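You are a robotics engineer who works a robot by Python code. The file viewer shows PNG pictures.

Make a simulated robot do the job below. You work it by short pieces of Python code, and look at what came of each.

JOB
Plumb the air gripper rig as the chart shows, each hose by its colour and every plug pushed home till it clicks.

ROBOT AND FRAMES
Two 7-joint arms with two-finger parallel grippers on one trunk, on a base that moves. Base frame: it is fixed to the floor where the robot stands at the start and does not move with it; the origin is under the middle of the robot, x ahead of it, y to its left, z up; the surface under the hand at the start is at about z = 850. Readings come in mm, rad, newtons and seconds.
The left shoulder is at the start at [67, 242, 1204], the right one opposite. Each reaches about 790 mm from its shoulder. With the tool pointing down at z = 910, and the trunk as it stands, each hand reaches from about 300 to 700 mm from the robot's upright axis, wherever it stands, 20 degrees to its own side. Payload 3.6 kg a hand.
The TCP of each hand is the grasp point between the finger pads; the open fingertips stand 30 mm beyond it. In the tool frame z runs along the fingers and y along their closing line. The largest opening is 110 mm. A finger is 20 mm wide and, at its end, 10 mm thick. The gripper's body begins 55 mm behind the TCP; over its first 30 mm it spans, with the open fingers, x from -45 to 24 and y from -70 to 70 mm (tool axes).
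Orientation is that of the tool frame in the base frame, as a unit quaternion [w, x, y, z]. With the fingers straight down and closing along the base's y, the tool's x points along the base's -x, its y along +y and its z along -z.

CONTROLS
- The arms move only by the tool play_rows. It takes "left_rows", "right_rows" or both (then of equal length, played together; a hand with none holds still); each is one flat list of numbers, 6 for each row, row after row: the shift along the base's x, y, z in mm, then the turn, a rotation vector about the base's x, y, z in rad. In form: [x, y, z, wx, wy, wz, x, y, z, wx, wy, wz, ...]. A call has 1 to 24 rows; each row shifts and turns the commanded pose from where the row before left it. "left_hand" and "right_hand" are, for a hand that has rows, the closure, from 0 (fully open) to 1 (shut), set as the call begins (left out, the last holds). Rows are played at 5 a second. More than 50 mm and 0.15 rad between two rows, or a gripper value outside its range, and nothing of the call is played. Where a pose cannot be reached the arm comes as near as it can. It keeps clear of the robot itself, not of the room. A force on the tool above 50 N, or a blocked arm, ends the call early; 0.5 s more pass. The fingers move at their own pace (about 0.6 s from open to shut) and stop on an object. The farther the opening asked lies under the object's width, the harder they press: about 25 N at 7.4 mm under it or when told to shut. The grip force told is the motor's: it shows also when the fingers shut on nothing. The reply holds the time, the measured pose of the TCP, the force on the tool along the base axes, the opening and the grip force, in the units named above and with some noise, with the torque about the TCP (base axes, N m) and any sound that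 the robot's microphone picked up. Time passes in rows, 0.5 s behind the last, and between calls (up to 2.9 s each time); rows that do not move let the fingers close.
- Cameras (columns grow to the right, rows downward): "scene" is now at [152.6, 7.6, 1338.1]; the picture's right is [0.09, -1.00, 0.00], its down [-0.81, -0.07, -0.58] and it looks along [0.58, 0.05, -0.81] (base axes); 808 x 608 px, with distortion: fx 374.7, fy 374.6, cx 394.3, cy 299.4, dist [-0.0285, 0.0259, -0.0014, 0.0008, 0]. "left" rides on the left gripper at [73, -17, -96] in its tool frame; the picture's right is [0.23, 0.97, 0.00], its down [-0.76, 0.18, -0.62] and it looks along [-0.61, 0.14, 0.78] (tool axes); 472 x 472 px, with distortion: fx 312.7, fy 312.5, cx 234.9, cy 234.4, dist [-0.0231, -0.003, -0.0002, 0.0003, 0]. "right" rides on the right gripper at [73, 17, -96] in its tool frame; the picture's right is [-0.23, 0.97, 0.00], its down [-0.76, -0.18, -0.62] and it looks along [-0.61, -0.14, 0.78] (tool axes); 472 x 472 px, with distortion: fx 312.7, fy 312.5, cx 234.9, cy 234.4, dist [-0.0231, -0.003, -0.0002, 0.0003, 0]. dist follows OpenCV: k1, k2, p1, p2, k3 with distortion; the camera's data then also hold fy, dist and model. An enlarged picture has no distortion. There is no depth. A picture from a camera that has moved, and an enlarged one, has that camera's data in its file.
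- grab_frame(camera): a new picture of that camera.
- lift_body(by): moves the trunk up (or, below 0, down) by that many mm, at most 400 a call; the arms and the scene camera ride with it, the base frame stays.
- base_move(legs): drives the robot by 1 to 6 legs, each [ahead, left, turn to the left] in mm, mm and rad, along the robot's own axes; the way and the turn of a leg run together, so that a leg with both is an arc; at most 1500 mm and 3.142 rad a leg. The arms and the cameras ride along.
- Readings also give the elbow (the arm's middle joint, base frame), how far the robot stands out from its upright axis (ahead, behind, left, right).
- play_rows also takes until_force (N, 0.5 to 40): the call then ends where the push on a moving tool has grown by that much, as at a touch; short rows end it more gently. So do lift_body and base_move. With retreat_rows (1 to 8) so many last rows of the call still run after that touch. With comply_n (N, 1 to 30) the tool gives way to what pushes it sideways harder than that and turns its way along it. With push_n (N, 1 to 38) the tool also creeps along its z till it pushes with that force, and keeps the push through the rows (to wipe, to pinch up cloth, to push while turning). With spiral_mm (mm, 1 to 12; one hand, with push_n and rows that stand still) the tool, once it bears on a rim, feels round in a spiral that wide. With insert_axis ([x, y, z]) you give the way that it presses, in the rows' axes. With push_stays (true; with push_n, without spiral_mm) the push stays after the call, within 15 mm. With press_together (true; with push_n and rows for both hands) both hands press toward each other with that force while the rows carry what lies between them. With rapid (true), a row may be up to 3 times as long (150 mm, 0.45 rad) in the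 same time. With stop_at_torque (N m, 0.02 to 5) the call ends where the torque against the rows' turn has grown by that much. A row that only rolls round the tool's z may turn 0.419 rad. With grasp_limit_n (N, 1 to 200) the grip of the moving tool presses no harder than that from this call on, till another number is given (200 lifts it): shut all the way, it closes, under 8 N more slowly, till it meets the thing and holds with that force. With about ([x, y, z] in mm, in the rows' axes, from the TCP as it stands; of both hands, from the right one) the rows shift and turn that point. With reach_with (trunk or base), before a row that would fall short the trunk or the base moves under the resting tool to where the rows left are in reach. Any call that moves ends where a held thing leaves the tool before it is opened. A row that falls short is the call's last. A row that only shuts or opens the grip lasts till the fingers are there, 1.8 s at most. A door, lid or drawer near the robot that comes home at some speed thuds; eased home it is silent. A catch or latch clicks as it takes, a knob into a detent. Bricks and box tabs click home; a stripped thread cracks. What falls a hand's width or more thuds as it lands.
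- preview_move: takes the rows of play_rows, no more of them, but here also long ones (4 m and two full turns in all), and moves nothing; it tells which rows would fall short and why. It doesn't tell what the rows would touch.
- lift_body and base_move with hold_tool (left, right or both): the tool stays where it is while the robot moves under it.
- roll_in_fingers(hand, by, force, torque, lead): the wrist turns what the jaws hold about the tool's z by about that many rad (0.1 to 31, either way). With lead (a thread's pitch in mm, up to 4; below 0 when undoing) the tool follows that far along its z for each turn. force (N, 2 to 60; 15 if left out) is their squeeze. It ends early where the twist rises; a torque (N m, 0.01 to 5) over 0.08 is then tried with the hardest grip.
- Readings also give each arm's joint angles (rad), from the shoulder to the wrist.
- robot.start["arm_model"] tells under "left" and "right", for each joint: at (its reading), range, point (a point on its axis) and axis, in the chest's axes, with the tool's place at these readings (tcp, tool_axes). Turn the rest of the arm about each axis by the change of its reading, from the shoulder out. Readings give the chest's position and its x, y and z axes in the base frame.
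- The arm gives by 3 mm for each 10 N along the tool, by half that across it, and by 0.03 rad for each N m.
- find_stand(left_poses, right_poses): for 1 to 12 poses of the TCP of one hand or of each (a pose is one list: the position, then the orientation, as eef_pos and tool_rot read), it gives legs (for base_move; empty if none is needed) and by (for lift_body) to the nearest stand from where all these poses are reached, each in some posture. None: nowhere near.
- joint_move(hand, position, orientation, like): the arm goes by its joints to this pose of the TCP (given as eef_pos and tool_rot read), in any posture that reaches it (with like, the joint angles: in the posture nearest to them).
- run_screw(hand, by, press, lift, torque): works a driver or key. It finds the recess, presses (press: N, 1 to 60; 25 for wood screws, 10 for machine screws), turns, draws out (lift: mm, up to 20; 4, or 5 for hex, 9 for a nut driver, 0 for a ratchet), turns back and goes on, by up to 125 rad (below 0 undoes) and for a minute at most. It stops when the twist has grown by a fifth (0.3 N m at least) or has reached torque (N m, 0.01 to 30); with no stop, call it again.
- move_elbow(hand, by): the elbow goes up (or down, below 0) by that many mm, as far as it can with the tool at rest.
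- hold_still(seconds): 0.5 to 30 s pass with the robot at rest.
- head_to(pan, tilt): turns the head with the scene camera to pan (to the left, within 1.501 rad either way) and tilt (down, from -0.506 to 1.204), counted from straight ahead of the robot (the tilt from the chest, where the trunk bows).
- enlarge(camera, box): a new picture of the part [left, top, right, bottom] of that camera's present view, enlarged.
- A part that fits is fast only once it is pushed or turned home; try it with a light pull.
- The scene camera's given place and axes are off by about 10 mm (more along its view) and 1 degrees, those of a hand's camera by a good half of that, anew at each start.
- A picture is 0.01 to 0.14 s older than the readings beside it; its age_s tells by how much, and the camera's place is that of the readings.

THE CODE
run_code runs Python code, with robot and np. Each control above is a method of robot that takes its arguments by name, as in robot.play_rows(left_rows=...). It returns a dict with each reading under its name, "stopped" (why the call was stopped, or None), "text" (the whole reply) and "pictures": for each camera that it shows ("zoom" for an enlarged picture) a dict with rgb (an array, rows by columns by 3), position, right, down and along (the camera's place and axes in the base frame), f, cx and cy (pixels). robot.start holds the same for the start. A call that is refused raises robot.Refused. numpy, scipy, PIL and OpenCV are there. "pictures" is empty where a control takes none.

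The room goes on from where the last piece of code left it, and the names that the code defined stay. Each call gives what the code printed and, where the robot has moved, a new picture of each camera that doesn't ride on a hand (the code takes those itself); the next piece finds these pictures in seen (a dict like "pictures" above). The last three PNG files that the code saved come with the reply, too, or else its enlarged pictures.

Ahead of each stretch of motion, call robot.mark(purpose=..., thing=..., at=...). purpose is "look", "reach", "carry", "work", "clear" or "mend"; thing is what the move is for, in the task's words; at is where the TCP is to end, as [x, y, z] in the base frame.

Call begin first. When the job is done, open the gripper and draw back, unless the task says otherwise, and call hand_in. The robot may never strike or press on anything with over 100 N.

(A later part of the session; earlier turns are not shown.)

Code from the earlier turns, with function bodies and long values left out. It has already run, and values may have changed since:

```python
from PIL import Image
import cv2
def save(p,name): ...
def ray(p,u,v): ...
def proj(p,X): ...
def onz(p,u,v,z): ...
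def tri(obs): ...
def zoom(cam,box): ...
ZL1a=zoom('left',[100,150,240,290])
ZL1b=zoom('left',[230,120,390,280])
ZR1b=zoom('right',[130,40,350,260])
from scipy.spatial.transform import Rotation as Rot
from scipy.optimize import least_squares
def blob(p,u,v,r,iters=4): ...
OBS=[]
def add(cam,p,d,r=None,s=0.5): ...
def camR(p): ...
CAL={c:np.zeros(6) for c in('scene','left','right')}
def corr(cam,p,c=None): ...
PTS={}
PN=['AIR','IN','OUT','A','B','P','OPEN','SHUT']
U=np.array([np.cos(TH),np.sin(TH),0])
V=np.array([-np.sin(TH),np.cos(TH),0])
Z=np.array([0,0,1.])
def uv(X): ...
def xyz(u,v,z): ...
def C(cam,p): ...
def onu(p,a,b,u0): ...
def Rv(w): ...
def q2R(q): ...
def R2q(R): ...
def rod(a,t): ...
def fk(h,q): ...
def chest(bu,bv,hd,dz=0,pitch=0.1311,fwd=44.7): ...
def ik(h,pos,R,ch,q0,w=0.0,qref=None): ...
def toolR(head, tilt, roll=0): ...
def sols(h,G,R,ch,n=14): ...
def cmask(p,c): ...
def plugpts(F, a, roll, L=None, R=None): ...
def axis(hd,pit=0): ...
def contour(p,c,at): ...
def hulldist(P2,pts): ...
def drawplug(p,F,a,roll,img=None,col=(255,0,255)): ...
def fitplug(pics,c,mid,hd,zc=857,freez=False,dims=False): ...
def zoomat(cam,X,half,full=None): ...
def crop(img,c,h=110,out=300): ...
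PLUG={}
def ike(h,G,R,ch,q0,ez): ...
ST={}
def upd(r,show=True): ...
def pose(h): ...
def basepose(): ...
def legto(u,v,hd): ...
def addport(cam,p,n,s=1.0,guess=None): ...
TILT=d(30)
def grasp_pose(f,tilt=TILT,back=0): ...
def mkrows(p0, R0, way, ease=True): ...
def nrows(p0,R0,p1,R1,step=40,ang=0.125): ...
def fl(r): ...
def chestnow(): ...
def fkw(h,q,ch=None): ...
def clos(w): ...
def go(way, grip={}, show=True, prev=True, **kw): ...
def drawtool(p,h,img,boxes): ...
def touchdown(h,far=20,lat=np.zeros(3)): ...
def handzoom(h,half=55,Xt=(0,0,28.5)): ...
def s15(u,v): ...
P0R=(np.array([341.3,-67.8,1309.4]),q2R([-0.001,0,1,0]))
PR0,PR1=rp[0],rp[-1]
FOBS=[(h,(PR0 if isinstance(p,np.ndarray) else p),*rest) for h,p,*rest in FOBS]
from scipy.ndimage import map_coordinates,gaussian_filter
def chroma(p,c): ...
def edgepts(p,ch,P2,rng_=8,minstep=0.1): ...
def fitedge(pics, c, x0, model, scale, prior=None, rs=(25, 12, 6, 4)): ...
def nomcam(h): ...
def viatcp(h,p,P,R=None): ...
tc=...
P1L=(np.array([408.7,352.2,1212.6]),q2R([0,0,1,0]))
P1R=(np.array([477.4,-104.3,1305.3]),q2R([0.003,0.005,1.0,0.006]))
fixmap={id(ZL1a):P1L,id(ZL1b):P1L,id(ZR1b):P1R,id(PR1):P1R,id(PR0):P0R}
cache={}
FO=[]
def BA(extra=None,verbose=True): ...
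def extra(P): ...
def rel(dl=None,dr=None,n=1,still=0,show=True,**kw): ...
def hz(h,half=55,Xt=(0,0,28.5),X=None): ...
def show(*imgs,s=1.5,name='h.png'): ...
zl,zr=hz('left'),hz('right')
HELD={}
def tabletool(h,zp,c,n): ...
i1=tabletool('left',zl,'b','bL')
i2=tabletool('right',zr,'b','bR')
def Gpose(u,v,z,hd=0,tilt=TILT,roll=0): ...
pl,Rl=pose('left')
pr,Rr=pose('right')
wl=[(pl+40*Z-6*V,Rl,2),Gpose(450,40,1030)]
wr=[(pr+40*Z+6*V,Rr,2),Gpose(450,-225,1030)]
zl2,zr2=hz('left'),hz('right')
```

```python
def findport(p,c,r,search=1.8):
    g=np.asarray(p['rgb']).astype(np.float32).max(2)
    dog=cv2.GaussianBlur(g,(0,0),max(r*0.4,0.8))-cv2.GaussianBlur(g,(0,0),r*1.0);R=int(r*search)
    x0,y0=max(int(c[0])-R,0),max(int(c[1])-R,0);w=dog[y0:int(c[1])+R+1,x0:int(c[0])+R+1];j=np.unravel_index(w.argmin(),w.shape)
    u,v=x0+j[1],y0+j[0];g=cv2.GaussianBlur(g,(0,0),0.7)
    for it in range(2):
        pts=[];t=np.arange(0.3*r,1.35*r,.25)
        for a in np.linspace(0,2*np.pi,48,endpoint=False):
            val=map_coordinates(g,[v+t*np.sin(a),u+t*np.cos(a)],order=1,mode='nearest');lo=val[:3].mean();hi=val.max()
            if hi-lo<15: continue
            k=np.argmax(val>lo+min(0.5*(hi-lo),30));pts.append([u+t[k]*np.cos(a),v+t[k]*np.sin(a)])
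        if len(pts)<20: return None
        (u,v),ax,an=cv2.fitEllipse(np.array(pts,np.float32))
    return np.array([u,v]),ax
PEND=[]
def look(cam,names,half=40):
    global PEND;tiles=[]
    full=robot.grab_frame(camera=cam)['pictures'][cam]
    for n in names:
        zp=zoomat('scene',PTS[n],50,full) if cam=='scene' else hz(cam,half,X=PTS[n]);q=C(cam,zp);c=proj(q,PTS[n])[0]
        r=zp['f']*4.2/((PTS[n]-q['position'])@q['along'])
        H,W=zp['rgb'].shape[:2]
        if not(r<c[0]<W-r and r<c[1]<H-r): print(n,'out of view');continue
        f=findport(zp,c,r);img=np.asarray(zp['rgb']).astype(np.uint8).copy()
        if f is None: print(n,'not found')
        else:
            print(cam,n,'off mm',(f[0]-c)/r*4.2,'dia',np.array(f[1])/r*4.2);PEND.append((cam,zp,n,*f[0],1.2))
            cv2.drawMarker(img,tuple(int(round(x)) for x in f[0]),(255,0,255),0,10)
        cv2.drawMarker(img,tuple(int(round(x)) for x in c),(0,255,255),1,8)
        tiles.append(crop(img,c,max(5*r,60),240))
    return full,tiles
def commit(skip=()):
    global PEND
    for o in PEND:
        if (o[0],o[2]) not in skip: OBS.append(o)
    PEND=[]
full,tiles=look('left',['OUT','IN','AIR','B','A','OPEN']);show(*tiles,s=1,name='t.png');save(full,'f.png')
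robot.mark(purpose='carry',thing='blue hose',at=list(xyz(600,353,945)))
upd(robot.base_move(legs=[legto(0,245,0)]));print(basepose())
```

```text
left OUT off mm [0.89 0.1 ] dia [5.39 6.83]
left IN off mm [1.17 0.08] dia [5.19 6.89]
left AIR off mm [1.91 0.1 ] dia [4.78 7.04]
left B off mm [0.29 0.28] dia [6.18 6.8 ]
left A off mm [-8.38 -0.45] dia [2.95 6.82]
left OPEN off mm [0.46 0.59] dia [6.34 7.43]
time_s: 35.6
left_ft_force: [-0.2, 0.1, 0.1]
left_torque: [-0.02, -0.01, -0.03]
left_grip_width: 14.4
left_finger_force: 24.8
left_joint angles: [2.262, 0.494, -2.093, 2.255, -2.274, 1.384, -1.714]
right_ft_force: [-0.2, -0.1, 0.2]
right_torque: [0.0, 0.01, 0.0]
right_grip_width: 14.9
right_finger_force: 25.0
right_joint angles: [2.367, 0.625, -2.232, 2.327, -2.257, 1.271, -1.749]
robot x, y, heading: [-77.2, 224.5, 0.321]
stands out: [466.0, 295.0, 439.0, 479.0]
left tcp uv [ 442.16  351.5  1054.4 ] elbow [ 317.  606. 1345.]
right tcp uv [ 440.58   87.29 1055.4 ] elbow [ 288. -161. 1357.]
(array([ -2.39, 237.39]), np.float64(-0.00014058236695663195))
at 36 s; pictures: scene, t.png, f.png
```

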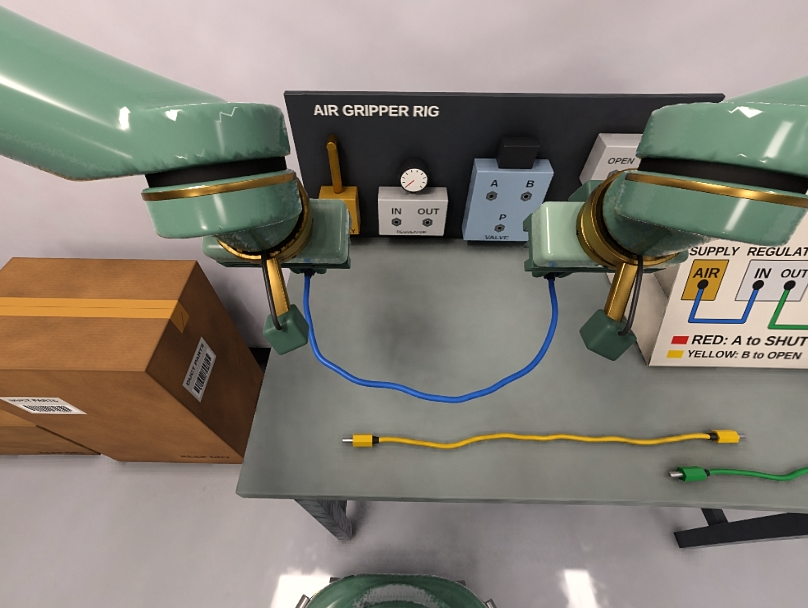

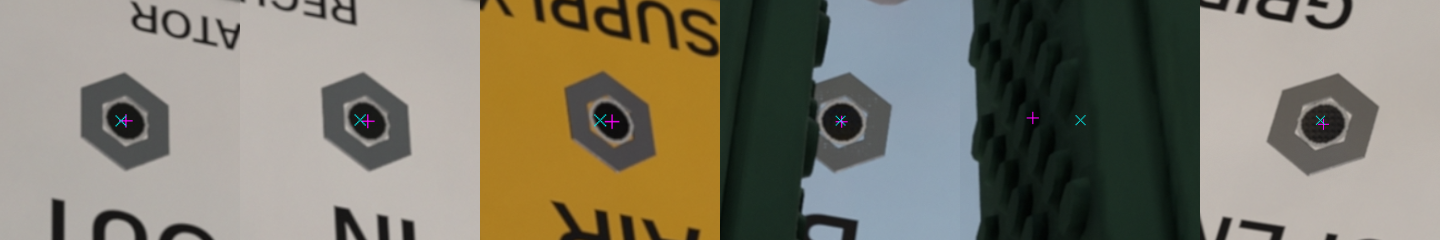

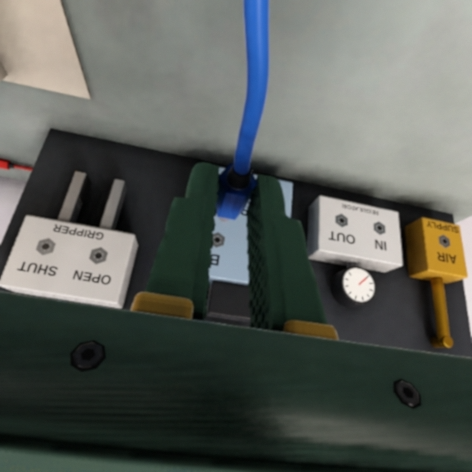

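```python
commit(skip=[('left','A')]);Lred=viatcp('left',full,xyz(435.61,39.1,1054.3))
T=[]
f1,t=look('left',['AIR','IN','OUT','A','B','P']);T+=t
f2,t=look('right',['AIR','IN','OUT','OPEN','SHUT']);T+=t
f3,t=look('scene',['IN','OUT','A','B','P']);T+=t
def grid(T,n=6,name='t.png'):
    T=T+[np.zeros_like(T[0])]*((-len(T))%n);Image.fromarray(np.vstack([np.hstack(T[i:i+n]) for i in range(0,len(T),n)])).save(name)
grid(T);show(f1,f2,s=1.2)
```

```text
left AIR off mm [5.69 8.41] dia [4.04 6.6 ]
left IN off mm [0.71 0.99] dia [5.77 7.13]
left OUT off mm [1.07 1.26] dia [5.7  7.36]
A out of view
B out of view
P out of view
AIR out of view
right IN off mm [0.94 1.63] dia [5.79 7.66]
right OUT off mm [1.   1.67] dia [5.89 7.35]
right OPEN off mm [0.53 2.05] dia [6.04 7.13]
right SHUT off mm [0.45 1.97] dia [5.78 7.3 ]
scene IN off mm [1.8  0.32] dia [5.26 6.92]
scene OUT off mm [1.74 0.42] dia [5.28 6.93]
scene A off mm [1.74 0.41] dia [5.42 7.35]
scene B off mm [1.79 0.39] dia [5.23 7.54]
scene P off mm [1.78 0.41] dia [4.95 7.3 ]
at 36 s; pictures: t.png, h.png
```

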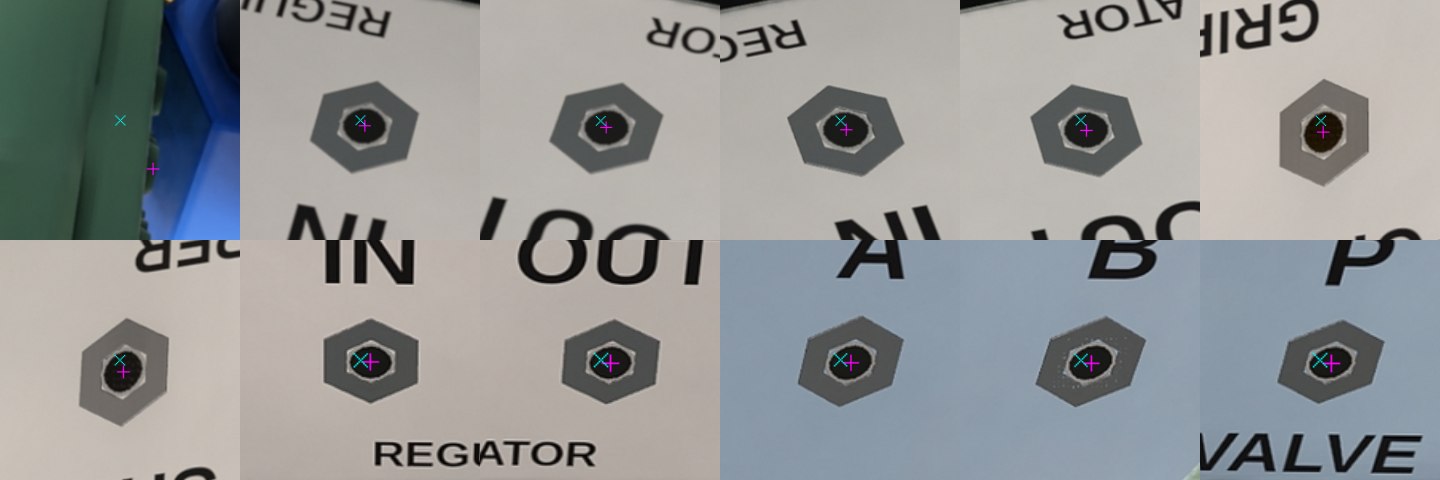

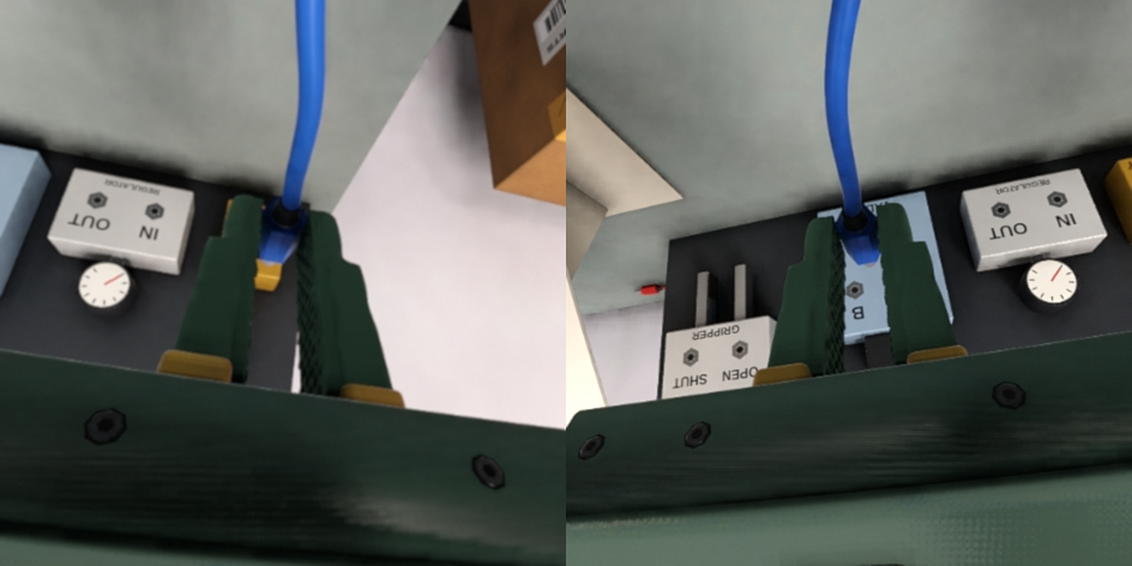

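```python
commit(skip=[('left','AIR')]);Rred=viatcp('right',f2,*pose('right'))
f2,t=look('right',['B']);commit()
BA(extra)
def insR(h,roll=0,hd=0):
    R=toolR(hd,TILT,roll);a=R@HELD[h]['a'];t=axis(hd);w=np.cross(a,t)
    return Rv(w/max(np.linalg.norm(w),1e-9)*np.arcsin(np.linalg.norm(w)))@R
def inspose(h,port,gap,dv=0,dz=0,roll=0):
    # gap: stem tip to the face, mm
    R=insR(h,roll);F=PTS[port]-(14.5+gap)*U+dv*V+dz*Z
    return F-R@HELD[h]['F'],R
pa,Ra_=inspose('left','AIR',25,dv=3)
robot.mark(purpose='carry',thing='blue hose plug to AIR',at=list(pa))
pw=Gpose(545,140,950)
r=go({'left':[(pa-25*U+15*Z,Ra_),(pa,Ra_,2)],'right':[(pw[0]-10*U+10*Z,pw[1]),pw]})
f1,t=look('left',['AIR','IN']);f2,t2=look('right',['IN','OUT']);grid(t+t2);zl=hz('left');show(f1,zl,f2,s=1.2)
```

```text
right B off mm [0.77 1.78] dia [6.26 6.87]
scene [-0.07 -0.51 -0.76] [-8.72 -4.2  13.93]
left [-0.17 -0.7   0.13] [ 2.18 -1.59 10.7 ]
right [ 0.14  0.16 -0.09] [-5.18 -0.9  -0.99]
rms 0.42 fingers [ 0.8  0.3 -0.5 -1.6 -0.8  1.3  1.  -0.8 -0.8 -0.   1.2  1.8  0.1  0.9 -0.1 -0.8 -0.6 -0.4 -0.1  0.6]
out 87 scene cBR [ 0.71 -3.7 ]
AIR [661.39 352.55 919.38]; IN [661.33 256.94 919.26]; OUT [661.42 204.69 919.23]; A [661.22 108.15 974.14]; B [661.25  53.84 974.13]; P [661.32  81.14 909.04]; OPEN [ 661.15  -64.84 1013.99]; SHUT [ 661.06 -117.27 1013.94]; 
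time_s: 37.4
left_ft_force: [1.1, -1.1, -0.5]
left_torque: [0.0, -0.03, 0.02]
left_grip_width: 14.4
left_finger_force: 25.3
left_joint angles: [1.902, 0.365, -2.162, 1.6, -2.262, 1.058, -1.963]
right_ft_force: [-0.1, -0.3, -0.9]
right_torque: [0.01, 0.0, -0.02]
right_grip_width: 14.9
right_finger_force: 25.2
right_joint angles: [2.059, 0.375, -2.224, 1.888, -2.316, 1.136, -1.747]
left joints allow a turn about the tool's z of: [1.222, -5.411]
right joints allow a turn about the tool's z of: [5.236, -1.571]
robot x, y, heading: [-77.1, 224.1, 0.321]
stands out: [617.0, 295.0, 405.0, 405.0]
left tcp uv [592.81 354.51 945.3 ] elbow [ 365.  572. 1248.]
right tcp uv [531.65 138.99 975.3 ] elbow [ 352.  -94. 1291.]
left AIR off mm [ 0.45 -0.61] dia [4.06 7.72]
left IN off mm [-1.2  -0.54] dia [6.12 7.89]
right IN off mm [-0.1   1.69] dia [6.14 7.77]
right OUT off mm [-0.14  1.6 ] dia [6.27 7.32]
at 37 s; pictures: scene, t.png, h.png
```

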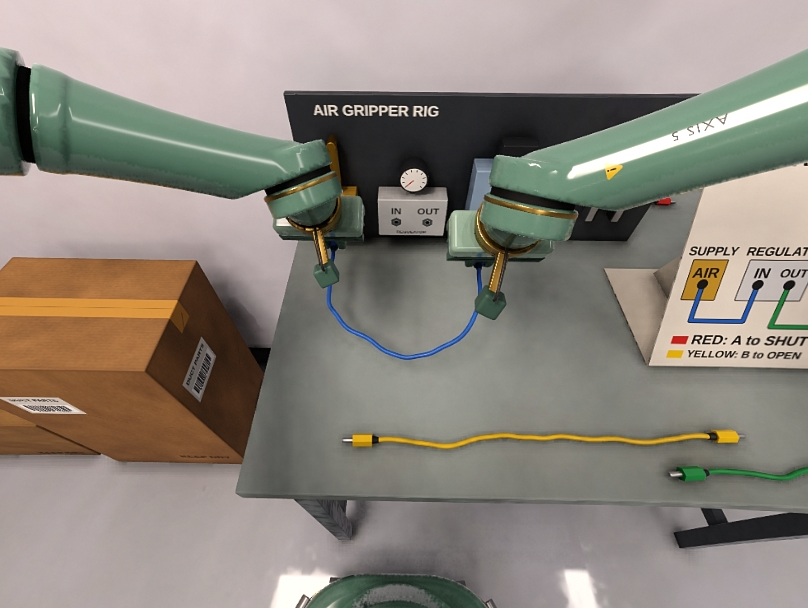

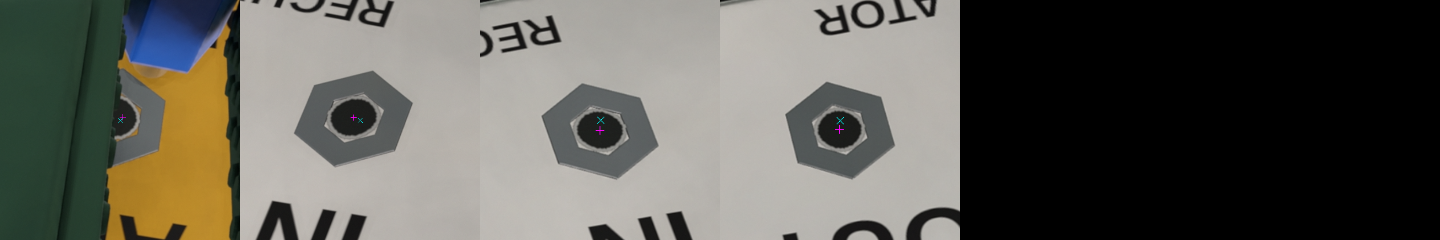

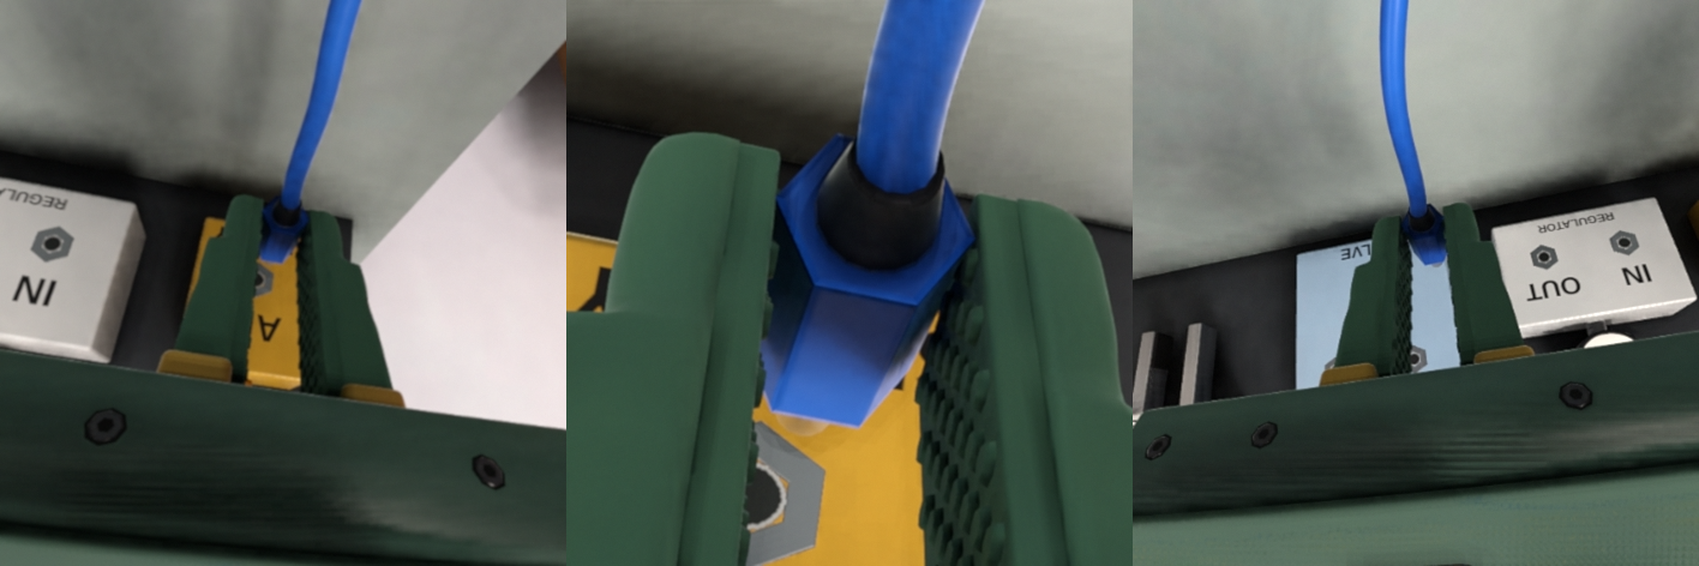

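```python
PEND=[o for o in PEND if o[2]!='AIR'];commit()
def portlocal(h,n,zp=None,guess=None):
    zp=zp or hz(h,40,X=PTS[n]);q=C(h,zp);c=proj(q,PTS[n])[0];r=zp['f']*4.2/((PTS[n]-q['position'])@q['along'])
    f=findport(zp,c,r);X=onu(q,*f[0],PTS[n]@U);return X-PTS[n],zp
dX,zp=portlocal('left','IN');print('IN offset',uv(dX))
# hexagon size from the free port
def hexpts(X,R=10.0): return np.array([X+R*(np.cos(t)*Z+np.sin(t)*V) for t in np.arange(6)*np.pi/3])
def circ(X,r,e1=V,e2=Z): return np.array([X+r*(np.cos(t)*e1+np.sin(t)*e2) for t in np.linspace(0,2*np.pi,36,endpoint=False)])
def poly(img,q,P,col): cv2.polylines(img,[np.round(proj(q,P)*16).astype(np.int32)],True,col,1,cv2.LINE_AA,4)
def overlay(h,zp,X,plug=True):
    q=C(h,zp);img=np.asarray(zp['rgb']).astype(np.uint8).copy()
    if X is not None: poly(img,q,hexpts(X,HEXR),(255,0,0));poly(img,q,circ(X,3.45),(255,0,0))
    if plug:
        P,R=pose(h);F=P+R@HELD[h]['F'];a=R@HELD[h]['a'];s=np.cross(R@HELD[h]['up'],a);s/=np.linalg.norm(s);n=np.cross(a,s)
        for k in(0,-24): poly(img,q,np.array([F+k*a+7.75*(np.cos(t)*s+np.sin(t)*n) for t in np.arange(6)*np.pi/3]),(255,0,255))
        poly(img,q,circ(F+13.5*a,3.0,s,n),(0,255,255))
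    return img
HEXR=10.0
show(overlay('left',zp,PTS['IN']+dX,False),overlay('left',hz('left',40,(-17,0,39)),PTS['AIR']+dX))
```

```text
IN offset [ 0.   -1.26 -0.35]
at 37 s; pictures: h.png
```

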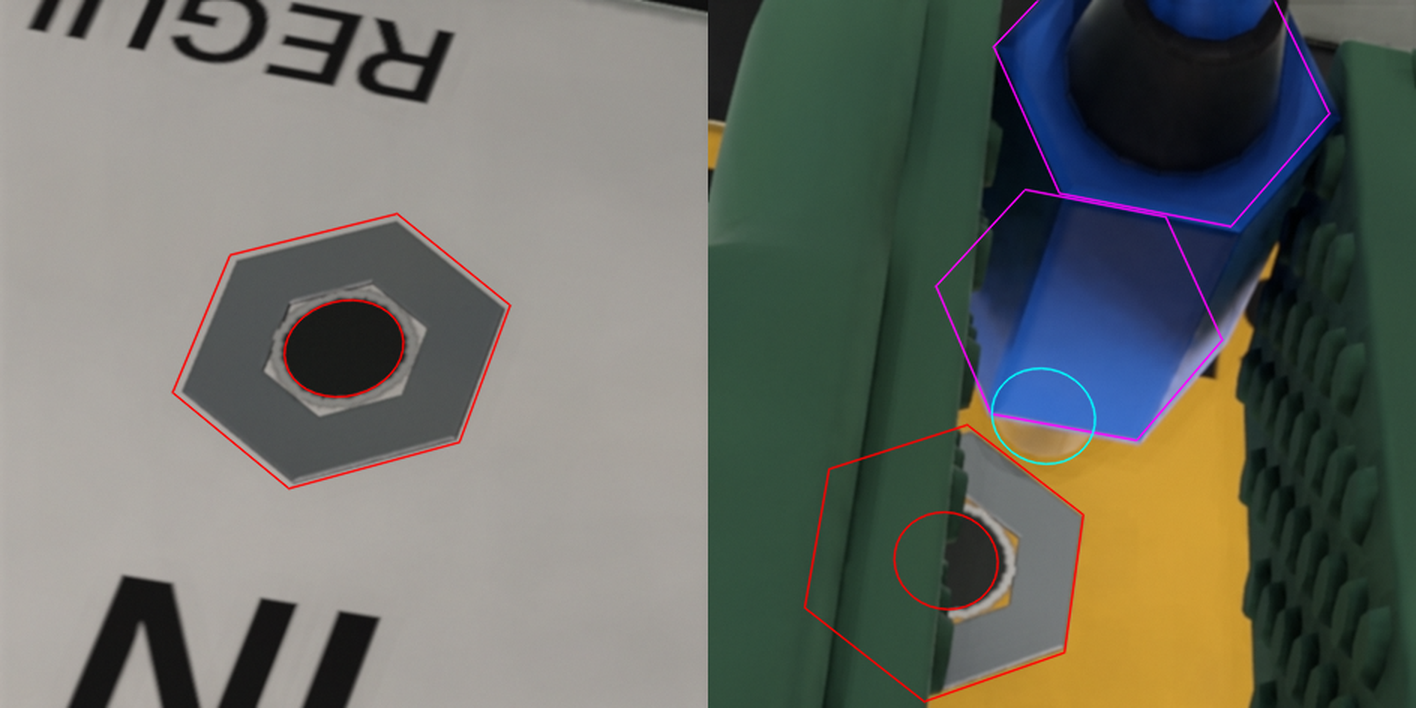

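```python
HEXR=9.5
XA=PTS['AIR']+dX+xyz(0,0.3,-0.1)
def tip(h):
    P,R=pose(h);return P+R@(HELD[h]['F']+14.5*HELD[h]['a'])
def aim(h,X,gap,roll=0,n=2,dv=0):
    R=insR(h,roll);p=X-(14.5+gap)*U+dv*V-R@HELD[h]['F']
    return go({h:[(p,R,n)]},show=False,step=20)
robot.mark(purpose='carry',thing='blue hose plug to AIR',at=list(inspose('left','AIR',-14)[0]))
aim('left',XA,5);print('tip-port',uv(tip('left')-XA),'axis',uv(pose('left')[1]@HELD['left']['a'])*100)
show(overlay('left',hz('left',30,(-20,0,41)),XA),s=2)
```

```text
tip-port [-4.75 -0.26 -1.04] axis [100.     0.23  -0.03]
at 38 s; pictures: scene, h.png
```

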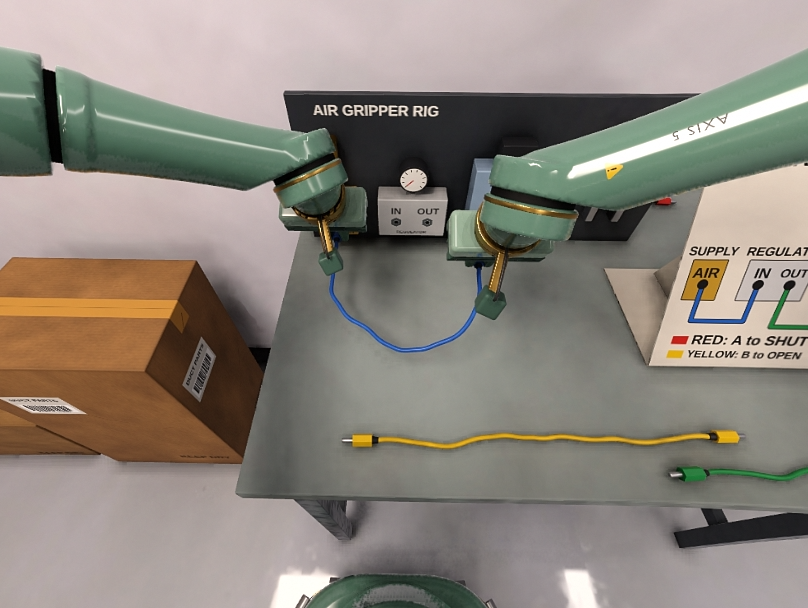

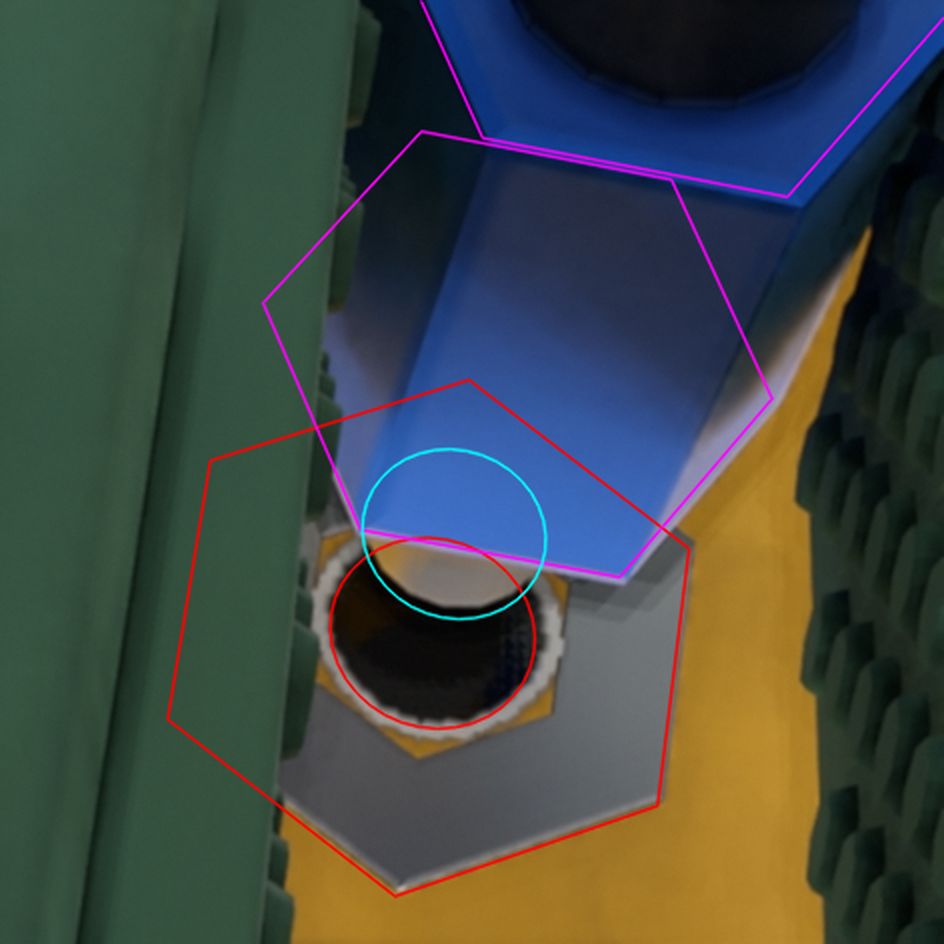

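```python
robot.mark(purpose='work',thing='blue hose plug into AIR',at=list(inspose('left','AIR',-14)[0]))
rows=[np.r_[xyz(1.5,0.4,1.0),0,0,0]]+[np.r_[1.5*U,0,0,0]]*13
r=upd(robot.play_rows(left_rows=fl(rows),until_force=6))
print('tip-port',uv(tip('left')-XA),'F',uv(ST['left_ft_force']))
show(overlay('left',hz('left',40,(-14,0,38)),XA),s=1.5)
```

```text
time_s: 40.9
left_ft_force: [-1.6, -2.4, 0.8]
left_torque: [-0.05, -0.01, -0.07]
left_grip_width: 14.4
left_finger_force: 24.5
left_joint angles: [1.864, 0.319, -2.136, 1.428, -2.15, 1.019, -2.108]
right_ft_force: [0.7, -0.8, -0.8]
right_torque: [0.03, 0.02, -0.03]
right_grip_width: 14.9
right_finger_force: 25.3
right_joint angles: [2.061, 0.375, -2.224, 1.888, -2.314, 1.136, -1.747]
left joints allow a turn about the tool's z of: [1.047, -5.585]
robot x, y, heading: [-77.1, 224.1, 0.319]
stands out: [650.0, 295.0, 393.0, 405.0]
stopped in row 11 (left hand): the force on the tool changed by as much as was asked; the commanded pose now lies on the row's line, as far along as the tool got
left tcp uv [625.03 352.22 944.5 ] elbow [ 369.  560. 1234.]
right tcp uv [531.75 138.64 975.4 ] elbow [ 352.  -93. 1292.]
tip-port [ 6.22 -0.18 -0.35] F [-2.28 -1.77  0.8 ]
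at 41 s; pictures: scene, h.png
```

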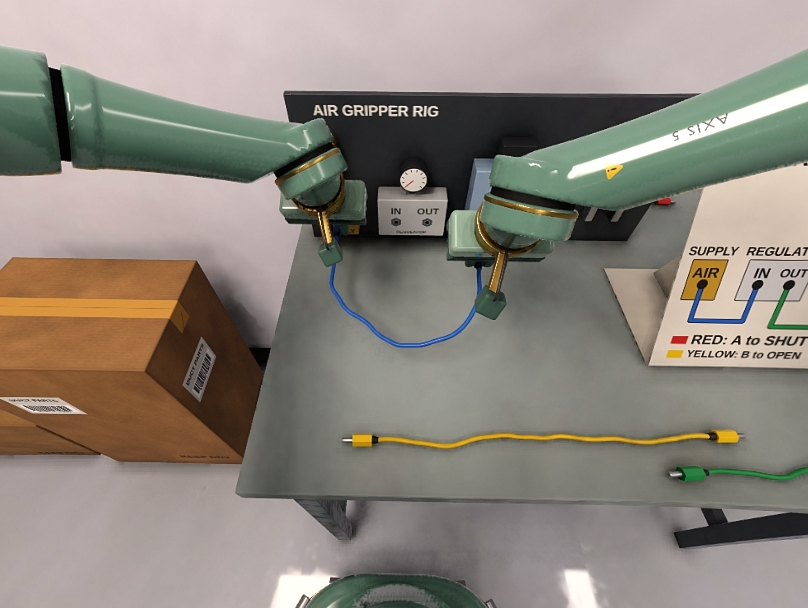

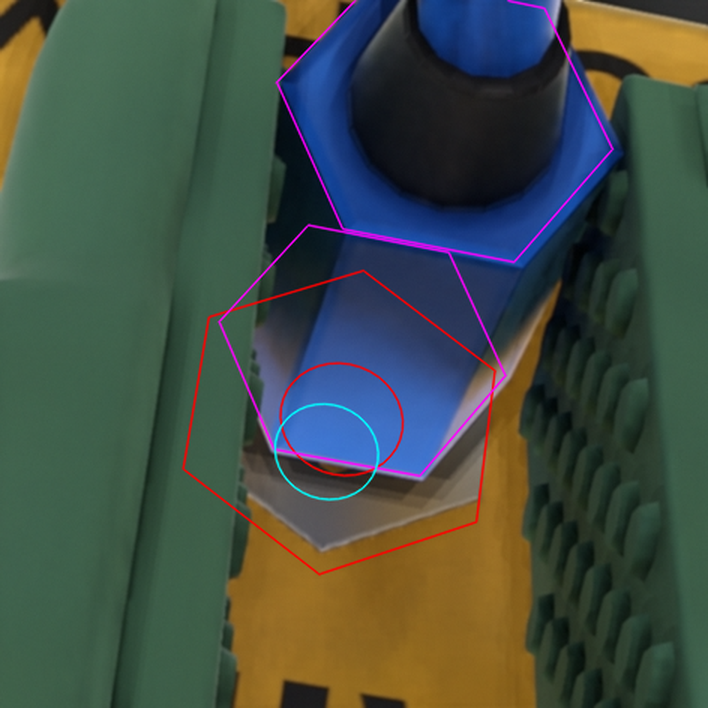

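```python
rows=[np.r_[xyz(1.2,-0.3,0.1),0,0,0]]+[np.r_[1.2*U,0,0,0]]*11
r=upd(robot.play_rows(left_rows=fl(rows),until_force=20))
print('tip-port',uv(tip('left')-XA),'F',uv(ST['left_ft_force']))
show(overlay('left',hz('left',40,(-14,0,38)),XA),s=1.5)
```

```text
time_s: 43.5
left_ft_force: [-17.2, -6.3, -0.9]
left_torque: [-0.16, 0.39, 0.04]
left_grip_width: 14.4
left_finger_force: 25.4
left_joint angles: [1.852, 0.297, -2.131, 1.368, -2.112, 1.023, -2.157]
right_ft_force: [-1.2, -0.7, 0.4]
right_torque: [-0.02, 0.0, -0.01]
right_grip_width: 14.9
right_finger_force: 25.5
right_joint angles: [2.061, 0.375, -2.224, 1.888, -2.314, 1.136, -1.747]
left joints allow a turn about the tool's z of: [0.873, -5.585]
robot x, y, heading: [-77.2, 224.1, 0.321]
stands out: [656.0, 295.0, 386.0, 405.0]
heard: snap
left tcp uv [631.92 352.03 945.4 ] elbow [ 369.  551. 1233.]
right tcp uv [528.9  138.32 977.1 ] elbow [ 350.  -93. 1291.]
tip-port [12.93  0.09  0.24] F [-18.31  -0.55  -0.9 ]
at 44 s; pictures: scene, h.png
```

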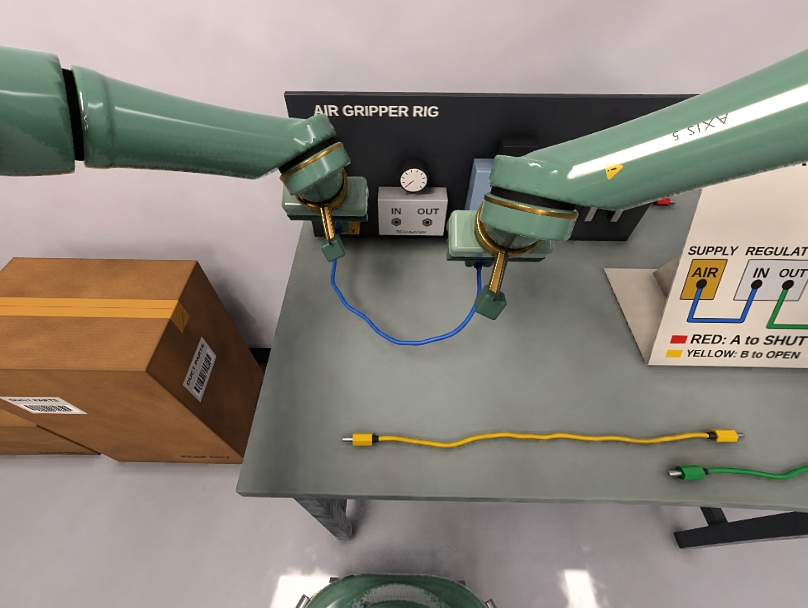

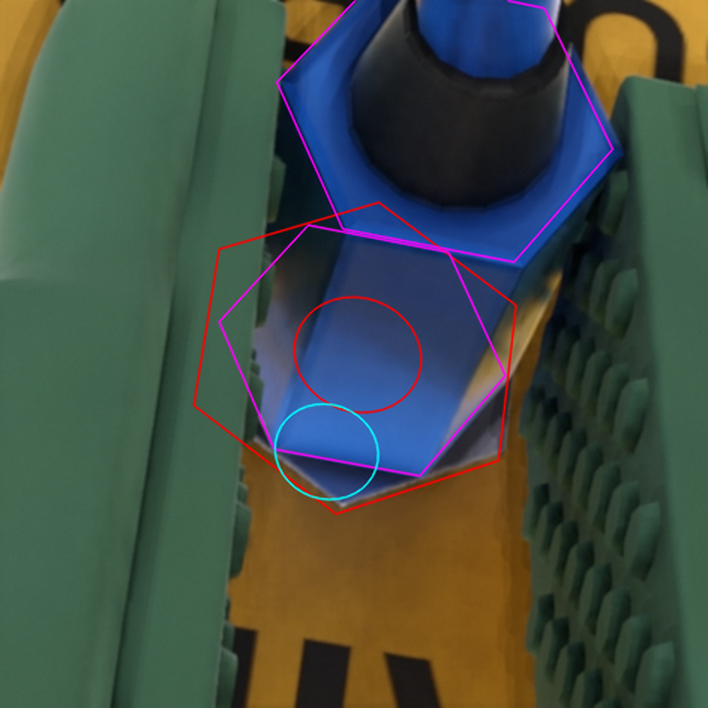

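```python
robot.mark(purpose='work',thing='blue hose plug in AIR, light pull',at=list(pose('left')[0]-2*U))
r=upd(robot.play_rows(left_rows=fl([np.r_[-0.8*U,0,0,0]]*7+[np.zeros(6)]*2)))
print('tip-port',uv(tip('left')-XA),'F',uv(ST['left_ft_force']))
show(overlay('left',hz('left',40,(-14,0,38)),XA),s=1.5)
```

```text
time_s: 45.4
left_ft_force: [-5.6, -4.1, -2.2]
left_mean force: [-5.02, -3.24, -1.15]
left_torque: [-0.08, 0.17, 0.01]
left_grip_width: 14.4
left_finger_force: 24.3
left_joint angles: [1.857, 0.304, -2.136, 1.391, -2.138, 1.021, -2.128]
right_ft_force: [-0.1, -0.6, -0.2]
right_mean force: [0.38, 0.53, 0.15]
right_torque: [0.0, 0.0, 0.0]
right_grip_width: 14.9
right_finger_force: 25.0
right_joint angles: [2.061, 0.375, -2.224, 1.888, -2.314, 1.136, -1.747]
left joints allow a turn about the tool's z of: [1.047, -5.585]
robot x, y, heading: [-77.1, 224.1, 0.319]
stands out: [656.0, 295.0, 388.0, 405.0]
left tcp uv [631.64 352.13 945.  ] elbow [ 373.  552. 1234.]
right tcp uv [530.23 139.46 974.6 ] elbow [ 350.  -93. 1291.]
tip-port [12.87  0.22  0.21] F [-6.61 -2.12 -2.2 ]
at 45 s; pictures: scene, h.png
```

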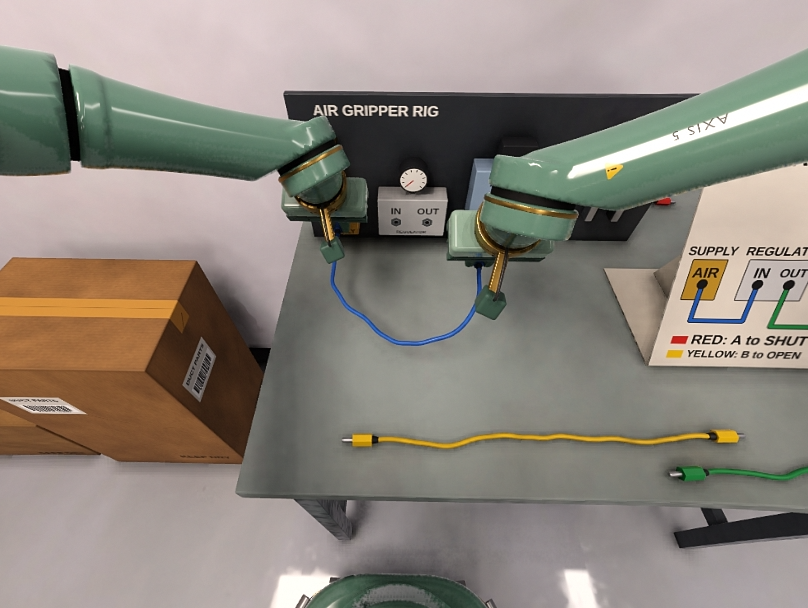

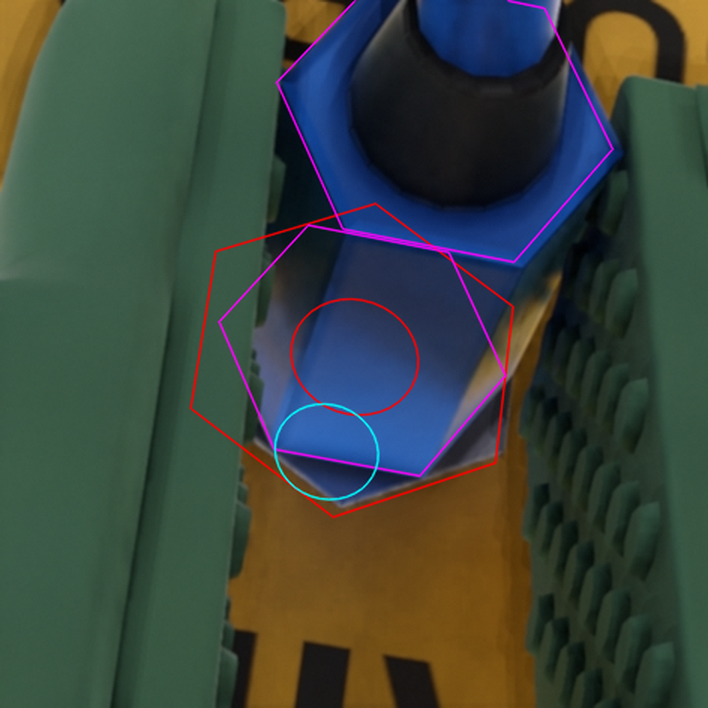

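```python
r=upd(robot.play_rows(left_rows=fl([np.r_[xyz(-1.25,-0.15,-0.1),0,0,0]]*4+[np.zeros(6)]*2)))
print('tip-port',uv(tip('left')-XA),'F',uv(ST['left_mean force']))
show(overlay('left',hz('left',40,(-14,0,38)),XA),s=1.5)
```

```text
time_s: 46.7
left_ft_force: [4.4, -0.3, 0.1]
left_mean force: [4.63, 0.0, 0.12]
left_torque: [0.0, -0.07, 0.03]
left_grip_width: 14.4
left_finger_force: 25.0
left_joint angles: [1.861, 0.307, -2.14, 1.41, -2.166, 1.018, -2.096]
right_ft_force: [-0.6, -0.7, -1.0]
right_mean force: [-0.26, 0.09, -0.27]
right_torque: [-0.02, -0.03, 0.03]
right_grip_width: 14.9
right_finger_force: 25.1
right_joint angles: [2.061, 0.375, -2.224, 1.888, -2.314, 1.136, -1.747]
left joints allow a turn about the tool's z of: [1.047, -5.585]
robot x, y, heading: [-77.0, 224.2, 0.319]
stands out: [656.0, 295.0, 390.0, 405.0]
left tcp uv [631.74 351.78 944.1 ] elbow [ 371.  555. 1238.]
right tcp uv [531.05 139.08 974.  ] elbow [ 355.  -93. 1292.]
tip-port [13.33 -0.19 -0.07] F [ 4.39 -1.46  0.12]
at 47 s; pictures: scene, h.png
```

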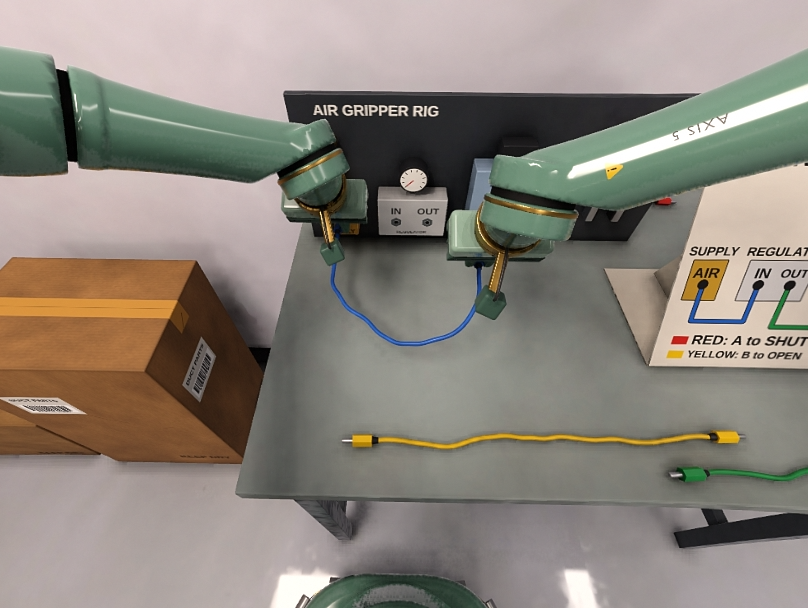

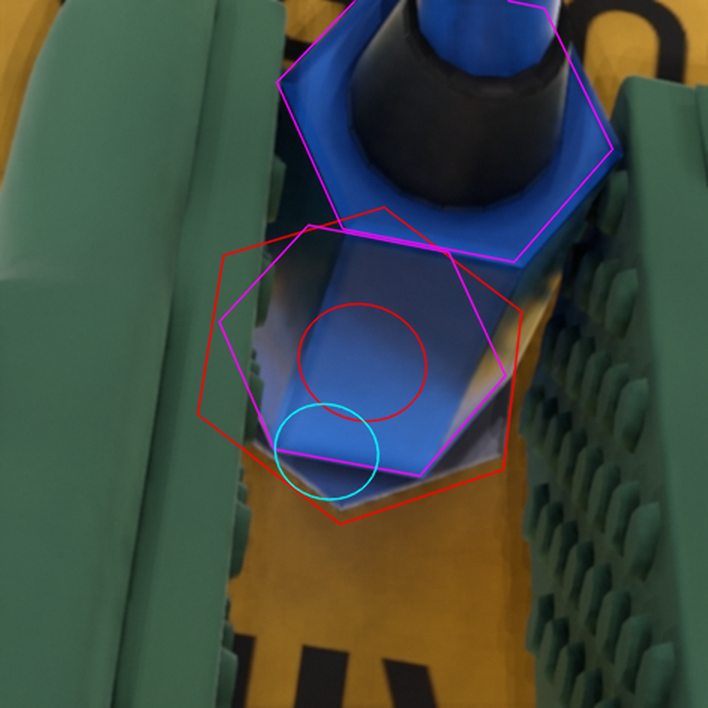

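```python
dX,_=portlocal('right','IN');print(uv(dX));XI=PTS['IN']+dX*0.7
pl,Rl=pose('left');pr,Rr=pose('right')
RI=insR('right');pi=XI-(14.5+7)*U-RI@HELD['right']['F']
robot.mark(purpose='clear',thing='blue hose plug in AIR',at=list(Gpose(500,440,1030)[0]))
r=go({'left':[(pl,Rl,1),(pl-45*Rl[:,2],Rl,2)]},{'left':clos(28)},show=False)
robot.mark(purpose='carry',thing='blue hose plug to IN',at=list(pi))
pl,Rl=pose('left');pw=Gpose(490,450,1030)
r=go({'left':[(pl+0.85*(pw[0]-pl),Rl),(pw[0],Rl)],'right':[(pi-25*U+4*Z,RI,4),(pi,RI,2)]})
print('tip-port',uv(tip('right')-XI))
zr=hz('right',30,(-20,0,41));show(overlay('right',zr,XI),s=2)
```

```text
[ 0.    0.13 -0.49]
time_s: 50.7
left_ft_force: [-0.2, -0.2, 0.2]
left_torque: [0.02, 0.02, -0.01]
left_grip_width: 27.6
left_finger_force: 0.2
left_joint angles: [2.325, 0.815, -2.239, 2.225, -2.243, 1.248, -2.028]
right_ft_force: [0.6, -1.1, -0.4]
right_torque: [-0.02, -0.02, 0.01]
right_grip_width: 14.9
right_finger_force: 24.9
right_joint angles: [1.84, -0.024, -2.131, 1.22, -2.098, 1.107, -2.011]
left joints allow a turn about the tool's z of: [1.047, -5.585]
right joints allow a turn about the tool's z of: [5.411, -1.047]
robot x, y, heading: [-77.1, 224.1, 0.319]
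stands out: [635.0, 295.0, 528.0, 305.0]
left tcp uv [ 477.64  451.2  1055.3 ] elbow [ 265.  695. 1325.]
right tcp uv [609.4 255.5 944.3] elbow [ 377.   33. 1233.]
tip-port [-9.22 -1.57 -0.09]
at 51 s; pictures: scene, h.png
```

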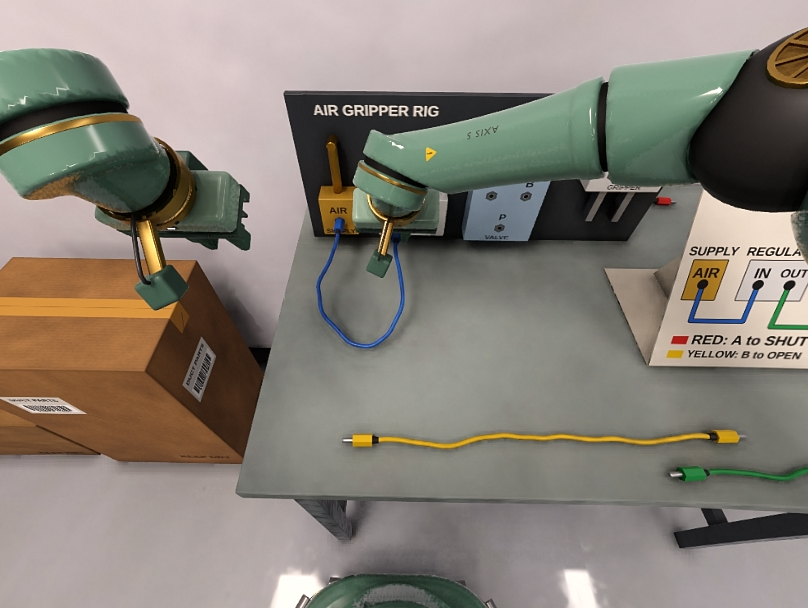

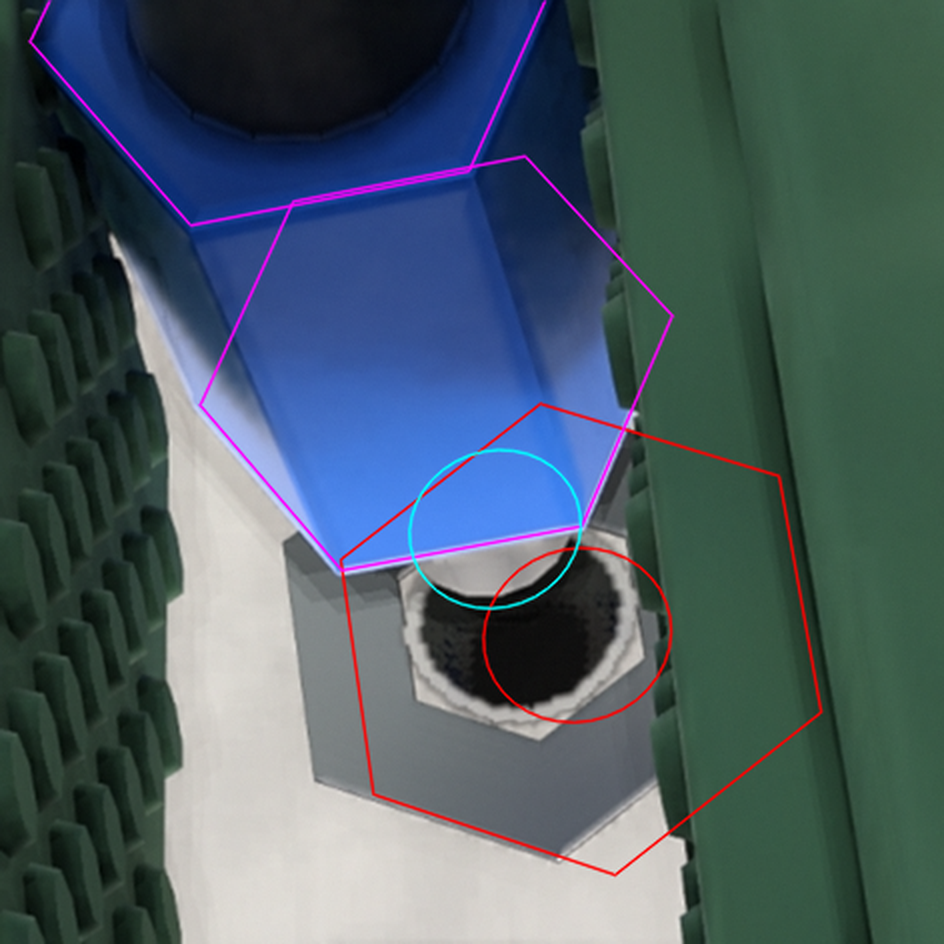

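```python
def portfrom(h,zp,n,verts,s=2):
    # verts: {k:(px,py)} hexagon corner k (0 top, 1 upper left(+v), 5 upper right ...) in the s-times picture
    q=C(h,zp);H=hexpts(np.zeros(3),HEXR)
    Xs=[onu(q,(a+.5)/s-.5,(b+.5)/s-.5,PTS[n]@U)-H[k] for k,(a,b) in verts.items()]
    X=np.mean(Xs,0);print('spread',np.ptp([uv(x) for x in Xs],axis=0),'tip-port',uv(tip(h)-X));return X
def feed(h,X,depth=8,f=6,corr=np.zeros(3)):
    e=uv(X-tip(h));n=int(np.ceil((e[0]+depth)/1.6))
    rows=[np.r_[xyz(1.6,e[1],e[2])+corr,0,0,0]]+[np.r_[1.6*U,0,0,0]]*(n-1)
    r=upd(robot.play_rows(**{h+'_rows':fl(rows)},until_force=f),False)
    print(r['stopped'],[l for l in r['text'].split('\n') if 'heard' in l],'tip-port',uv(tip(h)-X),'F',uv(ST[h+'_ft_force']));return r
def press(h,X,f=20,n=13,lat=np.zeros(3)):
    rows=[np.r_[1.2*U+lat,0,0,0]]+[np.r_[1.2*U,0,0,0]]*(n-1)
    r=upd(robot.play_rows(**{h+'_rows':fl(rows)},until_force=f),False)
    print(r['stopped'],[l for l in r['text'].split('\n') if 'heard' in l],'tip-port',uv(tip(h)-X),'F',uv(ST[h+'_ft_force']));return r
def pull(h,X,target=5):
    F=uv(ST[h+'_ft_force']);dist=(target-F[0])/2.15;n=max(3,int(np.ceil(dist/2)))
    r=upd(robot.play_rows(**{h+'_rows':fl([np.r_[-dist/n*U,0,0,0]]*n+[np.zeros(6)]*2)}),False)
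    print(r['stopped'],[l for l in r['text'].split('\n') if 'heard' in l],'tip-port',uv(tip(h)-X),'F',uv(ST[h+'_mean force']));return r
XI=portfrom('right',zr,'IN',{0:(558,860),5:(315,780),4:(284,541)})
robot.mark(purpose='work',thing='blue hose plug into IN',at=list(inspose('right','IN',-13)[0]))
feed('right',XI,corr=0.2*Z)
show(overlay('right',hz('right',40,(-14,0,38)),XI),s=1.5)
```

```text
spread [0.   0.12 0.23] tip-port [-9.22  0.43  0.93]
stopped in row 11 (right hand): the force on the tool changed by as much as was asked; the commanded pose now lies on the row's line, as far along as the tool got [] tip-port [5.7  1.19 1.32] F [-1.14 -1.83  0.7 ]
at 54 s; pictures: scene, h.png
```

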